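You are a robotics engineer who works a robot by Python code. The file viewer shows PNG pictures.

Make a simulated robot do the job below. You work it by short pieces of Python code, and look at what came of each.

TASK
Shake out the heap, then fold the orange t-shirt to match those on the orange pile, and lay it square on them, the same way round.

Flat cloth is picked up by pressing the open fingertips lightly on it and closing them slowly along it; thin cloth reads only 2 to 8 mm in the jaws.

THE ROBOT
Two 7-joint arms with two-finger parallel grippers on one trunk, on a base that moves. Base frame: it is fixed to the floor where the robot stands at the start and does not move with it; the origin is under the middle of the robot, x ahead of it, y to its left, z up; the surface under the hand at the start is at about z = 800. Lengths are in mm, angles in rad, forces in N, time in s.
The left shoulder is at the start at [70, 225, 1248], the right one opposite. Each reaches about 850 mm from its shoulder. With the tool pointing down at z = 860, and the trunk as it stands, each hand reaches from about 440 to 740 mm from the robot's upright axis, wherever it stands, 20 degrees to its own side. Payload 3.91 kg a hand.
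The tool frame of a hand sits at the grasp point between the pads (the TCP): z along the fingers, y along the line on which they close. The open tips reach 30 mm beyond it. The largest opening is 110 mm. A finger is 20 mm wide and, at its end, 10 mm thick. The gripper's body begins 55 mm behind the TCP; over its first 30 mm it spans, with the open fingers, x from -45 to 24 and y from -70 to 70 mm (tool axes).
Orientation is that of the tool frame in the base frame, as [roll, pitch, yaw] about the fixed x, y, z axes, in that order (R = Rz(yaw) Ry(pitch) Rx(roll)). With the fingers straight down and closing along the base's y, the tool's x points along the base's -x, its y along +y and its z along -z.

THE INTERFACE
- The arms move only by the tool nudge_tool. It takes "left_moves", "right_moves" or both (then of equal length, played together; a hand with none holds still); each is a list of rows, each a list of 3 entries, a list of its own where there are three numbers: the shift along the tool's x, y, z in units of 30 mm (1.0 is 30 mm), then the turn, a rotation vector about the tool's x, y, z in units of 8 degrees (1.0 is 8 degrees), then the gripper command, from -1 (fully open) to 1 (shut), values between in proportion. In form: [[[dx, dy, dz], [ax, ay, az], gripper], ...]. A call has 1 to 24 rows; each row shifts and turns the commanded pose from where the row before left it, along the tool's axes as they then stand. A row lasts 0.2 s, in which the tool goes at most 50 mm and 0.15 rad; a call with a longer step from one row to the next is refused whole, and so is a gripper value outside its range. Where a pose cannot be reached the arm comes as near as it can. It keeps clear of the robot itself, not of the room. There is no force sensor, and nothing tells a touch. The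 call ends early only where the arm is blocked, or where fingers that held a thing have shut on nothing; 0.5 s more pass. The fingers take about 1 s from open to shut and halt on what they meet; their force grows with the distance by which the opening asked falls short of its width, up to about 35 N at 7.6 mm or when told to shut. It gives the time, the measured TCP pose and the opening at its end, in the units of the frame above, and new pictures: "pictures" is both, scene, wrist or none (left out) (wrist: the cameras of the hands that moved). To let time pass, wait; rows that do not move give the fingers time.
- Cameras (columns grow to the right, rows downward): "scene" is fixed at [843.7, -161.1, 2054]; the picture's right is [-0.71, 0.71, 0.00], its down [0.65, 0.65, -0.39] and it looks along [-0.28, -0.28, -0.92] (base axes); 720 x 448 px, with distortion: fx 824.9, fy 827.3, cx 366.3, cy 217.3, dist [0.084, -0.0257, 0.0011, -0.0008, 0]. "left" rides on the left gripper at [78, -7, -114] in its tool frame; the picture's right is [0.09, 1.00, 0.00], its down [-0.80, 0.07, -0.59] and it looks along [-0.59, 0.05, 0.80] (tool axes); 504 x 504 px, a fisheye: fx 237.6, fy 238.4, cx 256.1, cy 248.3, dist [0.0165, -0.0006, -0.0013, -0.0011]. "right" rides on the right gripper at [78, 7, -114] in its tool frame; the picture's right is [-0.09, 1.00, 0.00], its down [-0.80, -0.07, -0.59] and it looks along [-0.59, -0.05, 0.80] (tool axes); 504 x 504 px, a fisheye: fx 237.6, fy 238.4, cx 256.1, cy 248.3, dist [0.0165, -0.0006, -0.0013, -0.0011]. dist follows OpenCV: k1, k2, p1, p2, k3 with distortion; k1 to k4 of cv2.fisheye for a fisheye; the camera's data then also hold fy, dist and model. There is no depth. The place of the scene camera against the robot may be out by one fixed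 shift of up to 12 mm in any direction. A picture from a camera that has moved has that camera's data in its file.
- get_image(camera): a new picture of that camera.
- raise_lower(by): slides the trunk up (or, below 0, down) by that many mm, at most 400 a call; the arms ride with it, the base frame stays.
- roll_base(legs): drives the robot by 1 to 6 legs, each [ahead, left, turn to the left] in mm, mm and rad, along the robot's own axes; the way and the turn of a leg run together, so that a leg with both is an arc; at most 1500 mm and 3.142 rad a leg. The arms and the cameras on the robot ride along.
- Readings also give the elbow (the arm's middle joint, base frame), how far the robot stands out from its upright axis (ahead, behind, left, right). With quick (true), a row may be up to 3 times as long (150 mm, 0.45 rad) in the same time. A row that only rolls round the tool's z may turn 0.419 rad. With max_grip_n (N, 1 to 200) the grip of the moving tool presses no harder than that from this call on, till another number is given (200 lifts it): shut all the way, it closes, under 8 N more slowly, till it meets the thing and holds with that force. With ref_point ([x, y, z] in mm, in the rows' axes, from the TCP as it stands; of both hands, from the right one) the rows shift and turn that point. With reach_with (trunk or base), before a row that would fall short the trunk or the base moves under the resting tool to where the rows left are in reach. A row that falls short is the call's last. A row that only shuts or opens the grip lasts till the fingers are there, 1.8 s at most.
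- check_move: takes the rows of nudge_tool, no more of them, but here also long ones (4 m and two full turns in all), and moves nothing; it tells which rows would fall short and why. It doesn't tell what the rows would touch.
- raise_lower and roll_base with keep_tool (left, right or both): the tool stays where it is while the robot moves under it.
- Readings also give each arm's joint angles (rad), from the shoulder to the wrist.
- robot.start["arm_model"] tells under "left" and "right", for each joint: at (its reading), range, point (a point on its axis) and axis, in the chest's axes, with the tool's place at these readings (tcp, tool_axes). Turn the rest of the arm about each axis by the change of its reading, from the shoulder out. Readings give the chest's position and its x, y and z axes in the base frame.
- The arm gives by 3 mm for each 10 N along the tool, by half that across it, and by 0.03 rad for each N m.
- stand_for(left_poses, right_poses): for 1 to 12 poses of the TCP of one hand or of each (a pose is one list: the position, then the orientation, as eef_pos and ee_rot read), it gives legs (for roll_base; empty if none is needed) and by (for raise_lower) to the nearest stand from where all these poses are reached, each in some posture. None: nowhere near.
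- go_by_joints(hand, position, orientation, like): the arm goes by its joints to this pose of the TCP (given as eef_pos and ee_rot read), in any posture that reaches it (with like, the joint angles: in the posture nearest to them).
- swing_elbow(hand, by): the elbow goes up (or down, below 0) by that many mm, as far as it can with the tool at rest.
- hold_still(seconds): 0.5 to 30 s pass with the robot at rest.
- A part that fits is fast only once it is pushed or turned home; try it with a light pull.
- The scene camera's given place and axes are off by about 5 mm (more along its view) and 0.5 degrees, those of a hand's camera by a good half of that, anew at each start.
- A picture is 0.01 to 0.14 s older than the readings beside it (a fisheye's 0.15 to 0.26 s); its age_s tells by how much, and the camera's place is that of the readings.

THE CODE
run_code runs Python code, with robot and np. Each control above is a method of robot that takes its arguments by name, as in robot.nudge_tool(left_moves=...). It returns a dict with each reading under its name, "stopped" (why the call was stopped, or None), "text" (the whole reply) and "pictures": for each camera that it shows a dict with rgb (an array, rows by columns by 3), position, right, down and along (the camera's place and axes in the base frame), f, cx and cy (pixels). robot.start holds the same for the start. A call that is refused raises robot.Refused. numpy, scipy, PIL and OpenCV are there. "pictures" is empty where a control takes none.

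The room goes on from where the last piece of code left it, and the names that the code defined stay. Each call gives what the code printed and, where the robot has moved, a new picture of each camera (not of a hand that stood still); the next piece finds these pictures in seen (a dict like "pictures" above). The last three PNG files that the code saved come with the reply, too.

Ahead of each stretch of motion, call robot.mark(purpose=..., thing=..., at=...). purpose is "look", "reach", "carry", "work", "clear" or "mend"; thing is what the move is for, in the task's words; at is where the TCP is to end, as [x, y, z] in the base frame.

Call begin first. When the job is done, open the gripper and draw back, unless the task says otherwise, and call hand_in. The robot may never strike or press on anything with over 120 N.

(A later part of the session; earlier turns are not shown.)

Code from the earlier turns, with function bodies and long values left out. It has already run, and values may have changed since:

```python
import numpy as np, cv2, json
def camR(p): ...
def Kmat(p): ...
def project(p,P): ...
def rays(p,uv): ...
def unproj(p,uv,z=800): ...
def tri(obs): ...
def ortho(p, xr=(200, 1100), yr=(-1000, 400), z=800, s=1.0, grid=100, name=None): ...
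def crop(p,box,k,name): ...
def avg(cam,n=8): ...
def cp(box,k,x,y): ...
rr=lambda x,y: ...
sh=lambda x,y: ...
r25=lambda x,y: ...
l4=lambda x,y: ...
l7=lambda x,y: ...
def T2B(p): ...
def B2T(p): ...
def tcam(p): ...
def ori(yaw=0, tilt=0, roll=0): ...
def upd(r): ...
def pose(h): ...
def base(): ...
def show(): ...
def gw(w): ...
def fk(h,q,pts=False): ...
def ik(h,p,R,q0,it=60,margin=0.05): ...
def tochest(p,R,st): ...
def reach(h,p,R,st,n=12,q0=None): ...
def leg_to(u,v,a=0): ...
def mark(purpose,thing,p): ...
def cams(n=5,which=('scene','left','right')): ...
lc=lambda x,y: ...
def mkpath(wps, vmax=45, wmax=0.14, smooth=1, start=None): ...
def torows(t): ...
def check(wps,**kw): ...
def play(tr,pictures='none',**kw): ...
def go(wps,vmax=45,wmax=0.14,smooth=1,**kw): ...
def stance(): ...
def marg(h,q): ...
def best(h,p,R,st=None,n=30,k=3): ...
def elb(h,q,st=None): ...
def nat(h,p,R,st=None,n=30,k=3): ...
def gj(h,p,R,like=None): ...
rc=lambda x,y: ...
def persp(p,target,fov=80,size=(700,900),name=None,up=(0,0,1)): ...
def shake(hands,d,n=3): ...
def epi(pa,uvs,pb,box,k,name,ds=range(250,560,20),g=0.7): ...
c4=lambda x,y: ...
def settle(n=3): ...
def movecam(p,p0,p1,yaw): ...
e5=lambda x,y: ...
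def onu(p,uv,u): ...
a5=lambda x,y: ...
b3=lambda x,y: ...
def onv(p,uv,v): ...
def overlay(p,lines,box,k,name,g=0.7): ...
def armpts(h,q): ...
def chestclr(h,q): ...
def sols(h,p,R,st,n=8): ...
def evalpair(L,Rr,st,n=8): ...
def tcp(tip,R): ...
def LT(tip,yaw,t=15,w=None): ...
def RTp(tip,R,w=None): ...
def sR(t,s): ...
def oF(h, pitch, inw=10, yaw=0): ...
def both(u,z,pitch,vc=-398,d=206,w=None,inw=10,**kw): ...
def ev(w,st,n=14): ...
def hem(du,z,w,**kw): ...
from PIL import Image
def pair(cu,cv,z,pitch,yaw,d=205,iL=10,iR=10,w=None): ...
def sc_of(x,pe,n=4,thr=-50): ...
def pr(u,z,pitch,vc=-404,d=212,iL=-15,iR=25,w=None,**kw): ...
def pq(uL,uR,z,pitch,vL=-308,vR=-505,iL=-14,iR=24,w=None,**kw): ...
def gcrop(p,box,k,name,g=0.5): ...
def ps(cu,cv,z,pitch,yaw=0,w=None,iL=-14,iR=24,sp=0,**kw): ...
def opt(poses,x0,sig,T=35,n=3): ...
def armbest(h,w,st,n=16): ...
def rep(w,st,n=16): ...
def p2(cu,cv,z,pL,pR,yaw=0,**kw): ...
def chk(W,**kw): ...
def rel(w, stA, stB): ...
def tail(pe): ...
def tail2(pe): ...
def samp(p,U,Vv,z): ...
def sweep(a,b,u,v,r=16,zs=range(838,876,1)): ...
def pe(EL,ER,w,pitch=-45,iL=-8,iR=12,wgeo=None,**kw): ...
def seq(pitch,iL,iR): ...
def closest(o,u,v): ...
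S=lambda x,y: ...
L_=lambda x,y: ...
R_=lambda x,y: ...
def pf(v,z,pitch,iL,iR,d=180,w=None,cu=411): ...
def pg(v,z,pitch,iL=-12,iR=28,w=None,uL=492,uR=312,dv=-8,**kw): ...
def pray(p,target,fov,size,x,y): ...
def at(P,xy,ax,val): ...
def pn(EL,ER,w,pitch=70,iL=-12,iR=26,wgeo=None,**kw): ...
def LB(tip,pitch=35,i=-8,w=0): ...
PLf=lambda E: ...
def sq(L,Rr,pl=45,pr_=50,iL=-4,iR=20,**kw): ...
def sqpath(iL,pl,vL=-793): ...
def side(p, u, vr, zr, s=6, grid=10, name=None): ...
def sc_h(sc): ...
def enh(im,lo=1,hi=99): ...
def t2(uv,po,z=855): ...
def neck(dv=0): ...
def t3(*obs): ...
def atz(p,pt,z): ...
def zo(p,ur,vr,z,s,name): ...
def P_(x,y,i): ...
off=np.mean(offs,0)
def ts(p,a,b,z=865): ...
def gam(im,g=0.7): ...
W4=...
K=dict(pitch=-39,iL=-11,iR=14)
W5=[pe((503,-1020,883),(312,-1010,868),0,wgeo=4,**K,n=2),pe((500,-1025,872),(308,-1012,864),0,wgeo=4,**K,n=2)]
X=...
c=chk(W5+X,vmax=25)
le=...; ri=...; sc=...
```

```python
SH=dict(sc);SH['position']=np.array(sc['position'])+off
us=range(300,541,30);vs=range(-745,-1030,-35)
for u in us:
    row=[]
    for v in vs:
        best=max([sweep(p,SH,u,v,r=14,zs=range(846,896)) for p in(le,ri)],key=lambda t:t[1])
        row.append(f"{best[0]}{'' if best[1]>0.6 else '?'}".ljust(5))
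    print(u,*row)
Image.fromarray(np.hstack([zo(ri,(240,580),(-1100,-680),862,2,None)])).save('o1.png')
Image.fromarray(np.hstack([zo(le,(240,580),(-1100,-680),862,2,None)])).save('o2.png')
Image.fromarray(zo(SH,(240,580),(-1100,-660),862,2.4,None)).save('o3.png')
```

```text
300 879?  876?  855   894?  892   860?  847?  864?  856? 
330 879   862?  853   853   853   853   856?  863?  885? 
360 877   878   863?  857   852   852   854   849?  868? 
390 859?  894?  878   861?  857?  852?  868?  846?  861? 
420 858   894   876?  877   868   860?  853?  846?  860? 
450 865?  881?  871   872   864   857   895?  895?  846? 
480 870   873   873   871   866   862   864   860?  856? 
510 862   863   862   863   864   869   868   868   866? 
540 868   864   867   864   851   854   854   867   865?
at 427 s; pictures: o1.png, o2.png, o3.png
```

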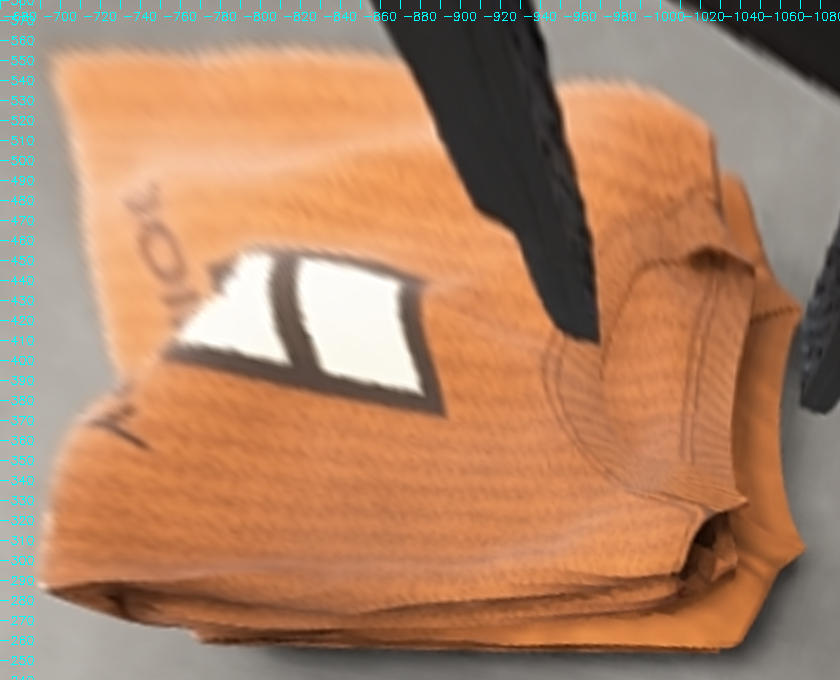

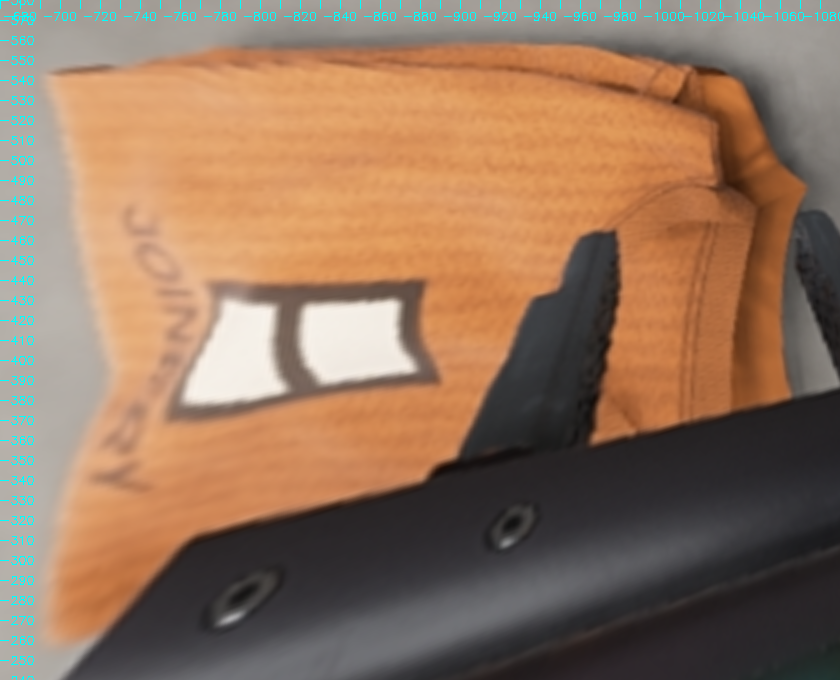

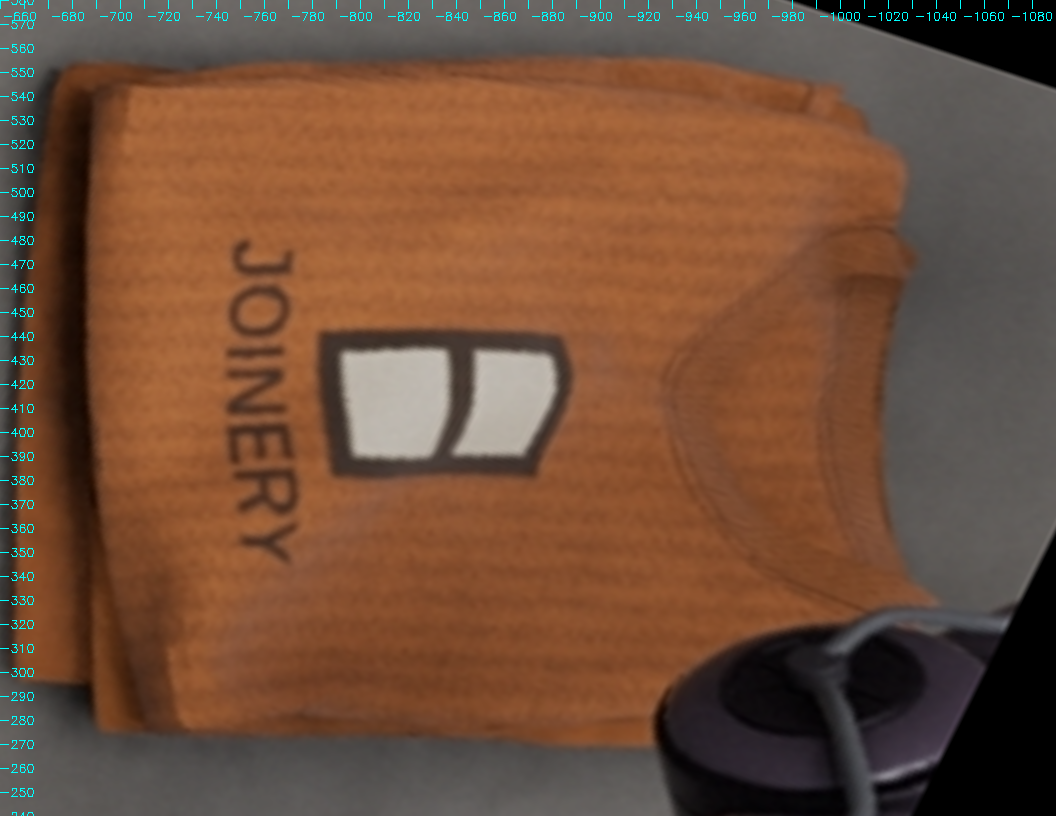

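```python
Xf=[pe((470,-1095,1030),(290,-1095,1030),110,wgeo=14,pitch=-12,iL=-13,iR=20,n=5)]
c=chk(Xf,vmax=30);print(c)
if 'fall short' not in c[1]:
    mark('clear','folded orange t-shirt',Xf[-1]['left'][0])
    go(Xf,vmax=30,smooth=0)
    settle();show()
    sc,le,ri=cams(8)
    ortho(sc,(200,620),(-1140,-640),z=850,s=2,grid=50,name='o1.png')
    ortho(le,(200,620),(-1140,-640),z=850,s=2,grid=50,name='o2.png')
    ortho(ri,(200,620),(-1140,-640),z=850,s=2,grid=50,name='o3.png')
```

```text
(5, 'left hand would fall short: row 5 (row 5: joint 6 at its end (1 is at the shoulder); short by 17.0 mm and 0.017 rad)')
at 427 s; pictures: scene
```

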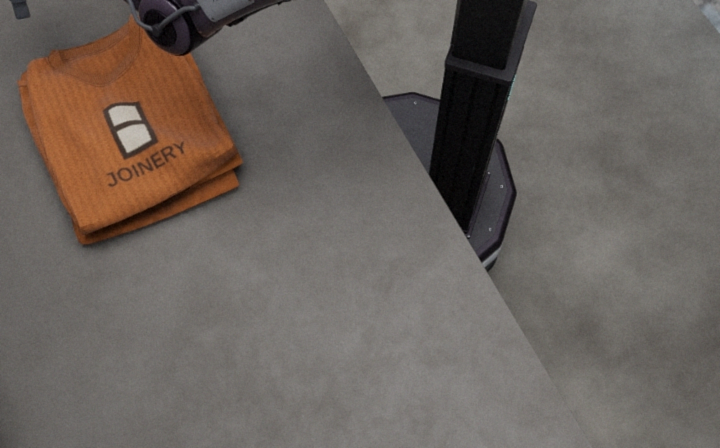

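```python
Xf=[pe((475,-1110,1025),(295,-1110,1025),110,wgeo=14,pitch=0,iL=-13,iR=20,n=5)]
c=chk(Xf,vmax=30);print(c)
if 'fall short' not in c[1]:
    mark('clear','folded orange t-shirt',Xf[-1]['left'][0])
    go(Xf,vmax=30,smooth=0)
    settle();show()
    sc,le,ri=cams(8)
    ortho(sc,(200,620),(-1140,-640),z=850,s=2,grid=50,name='o1.png')
    ortho(le,(200,620),(-1140,-640),z=850,s=2,grid=50,name='o2.png')
    ortho(ri,(200,620),(-1140,-640),z=850,s=2,grid=50,name='o3.png')
```

```text
(5, 'every row is in reach')
left 5 rows; err [-0.5  0.2 -0.5] 0.008 w 109.8
right 5 rows; err [-0.2  0.6 -0.5] 0.005 w 109.8
left [  467.6 -1102.9  1053.7] z [ 0.22  0.01 -0.98] y [ 0.02 -1.   -0.01] w 109.8 q [ 0.65  0.08 -0.27  1.41  0.11 -1.91 -2.23] elb [ 256. -813. 1103.]
right [  284.4 -1102.6  1052.7] z [ 0.35  0.01 -0.94] y [-0.02  1.    0.  ] w 109.8 q [ 1.44  0.26 -1.49  1.6  -1.3  -0.29  2.01] elb [  -58. -1246.  1292.]
base [-101.7 -794.1  -46.3] chest z 1330.5 clock 429.2 stopped None
at 429 s; pictures: scene, right, left, o1.png, o2.png, o3.png
```

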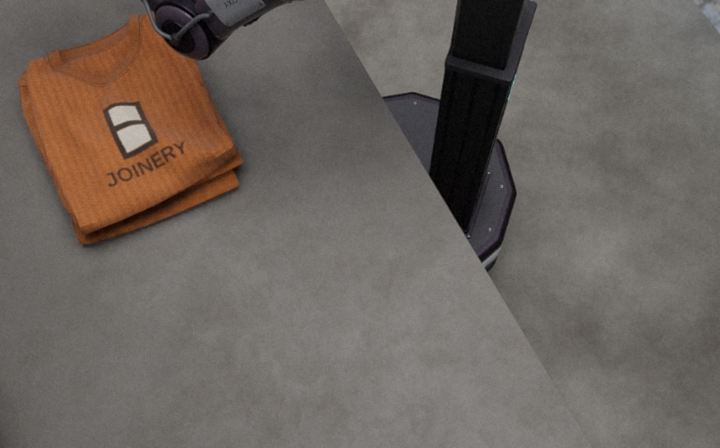

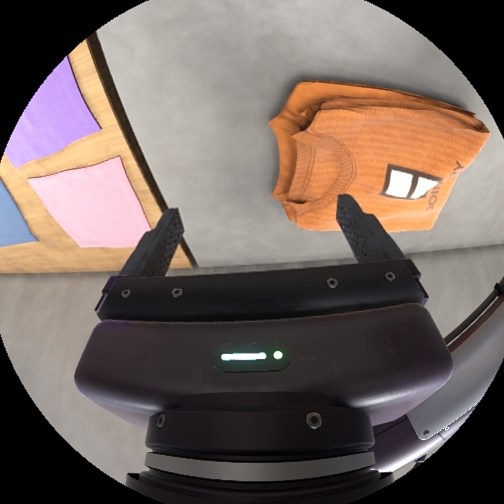

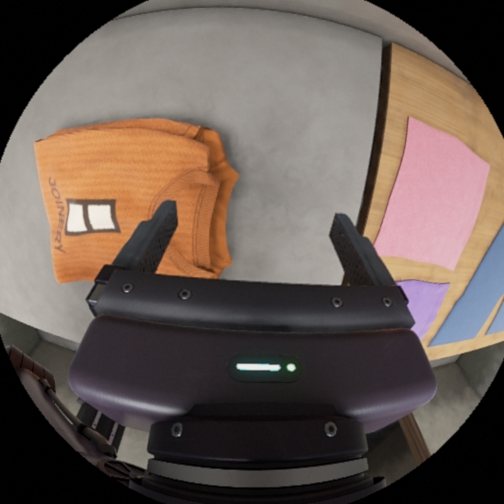

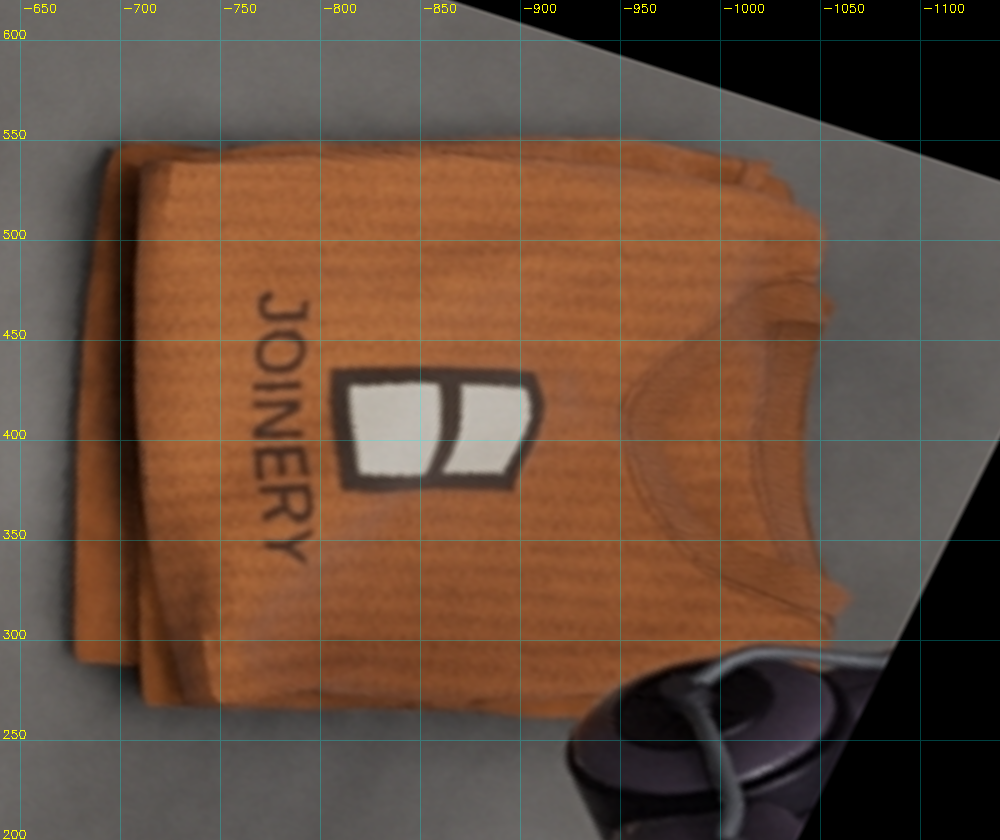

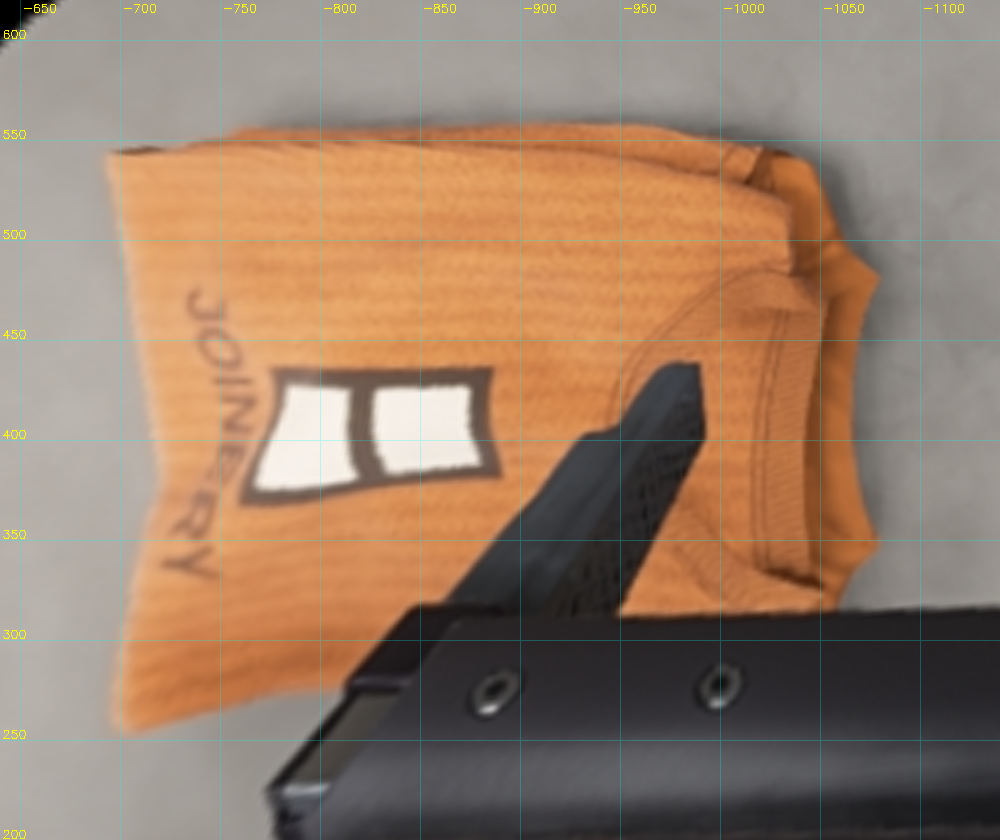

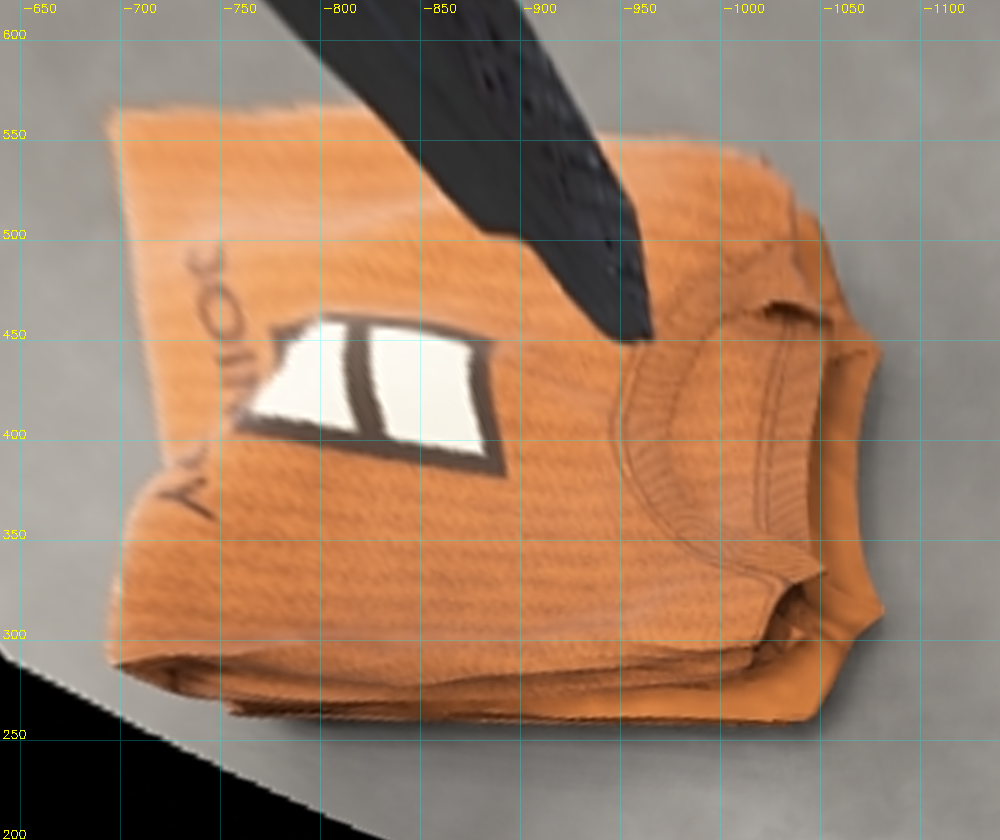

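Request:
hand_in()

```text
Handed in.
```

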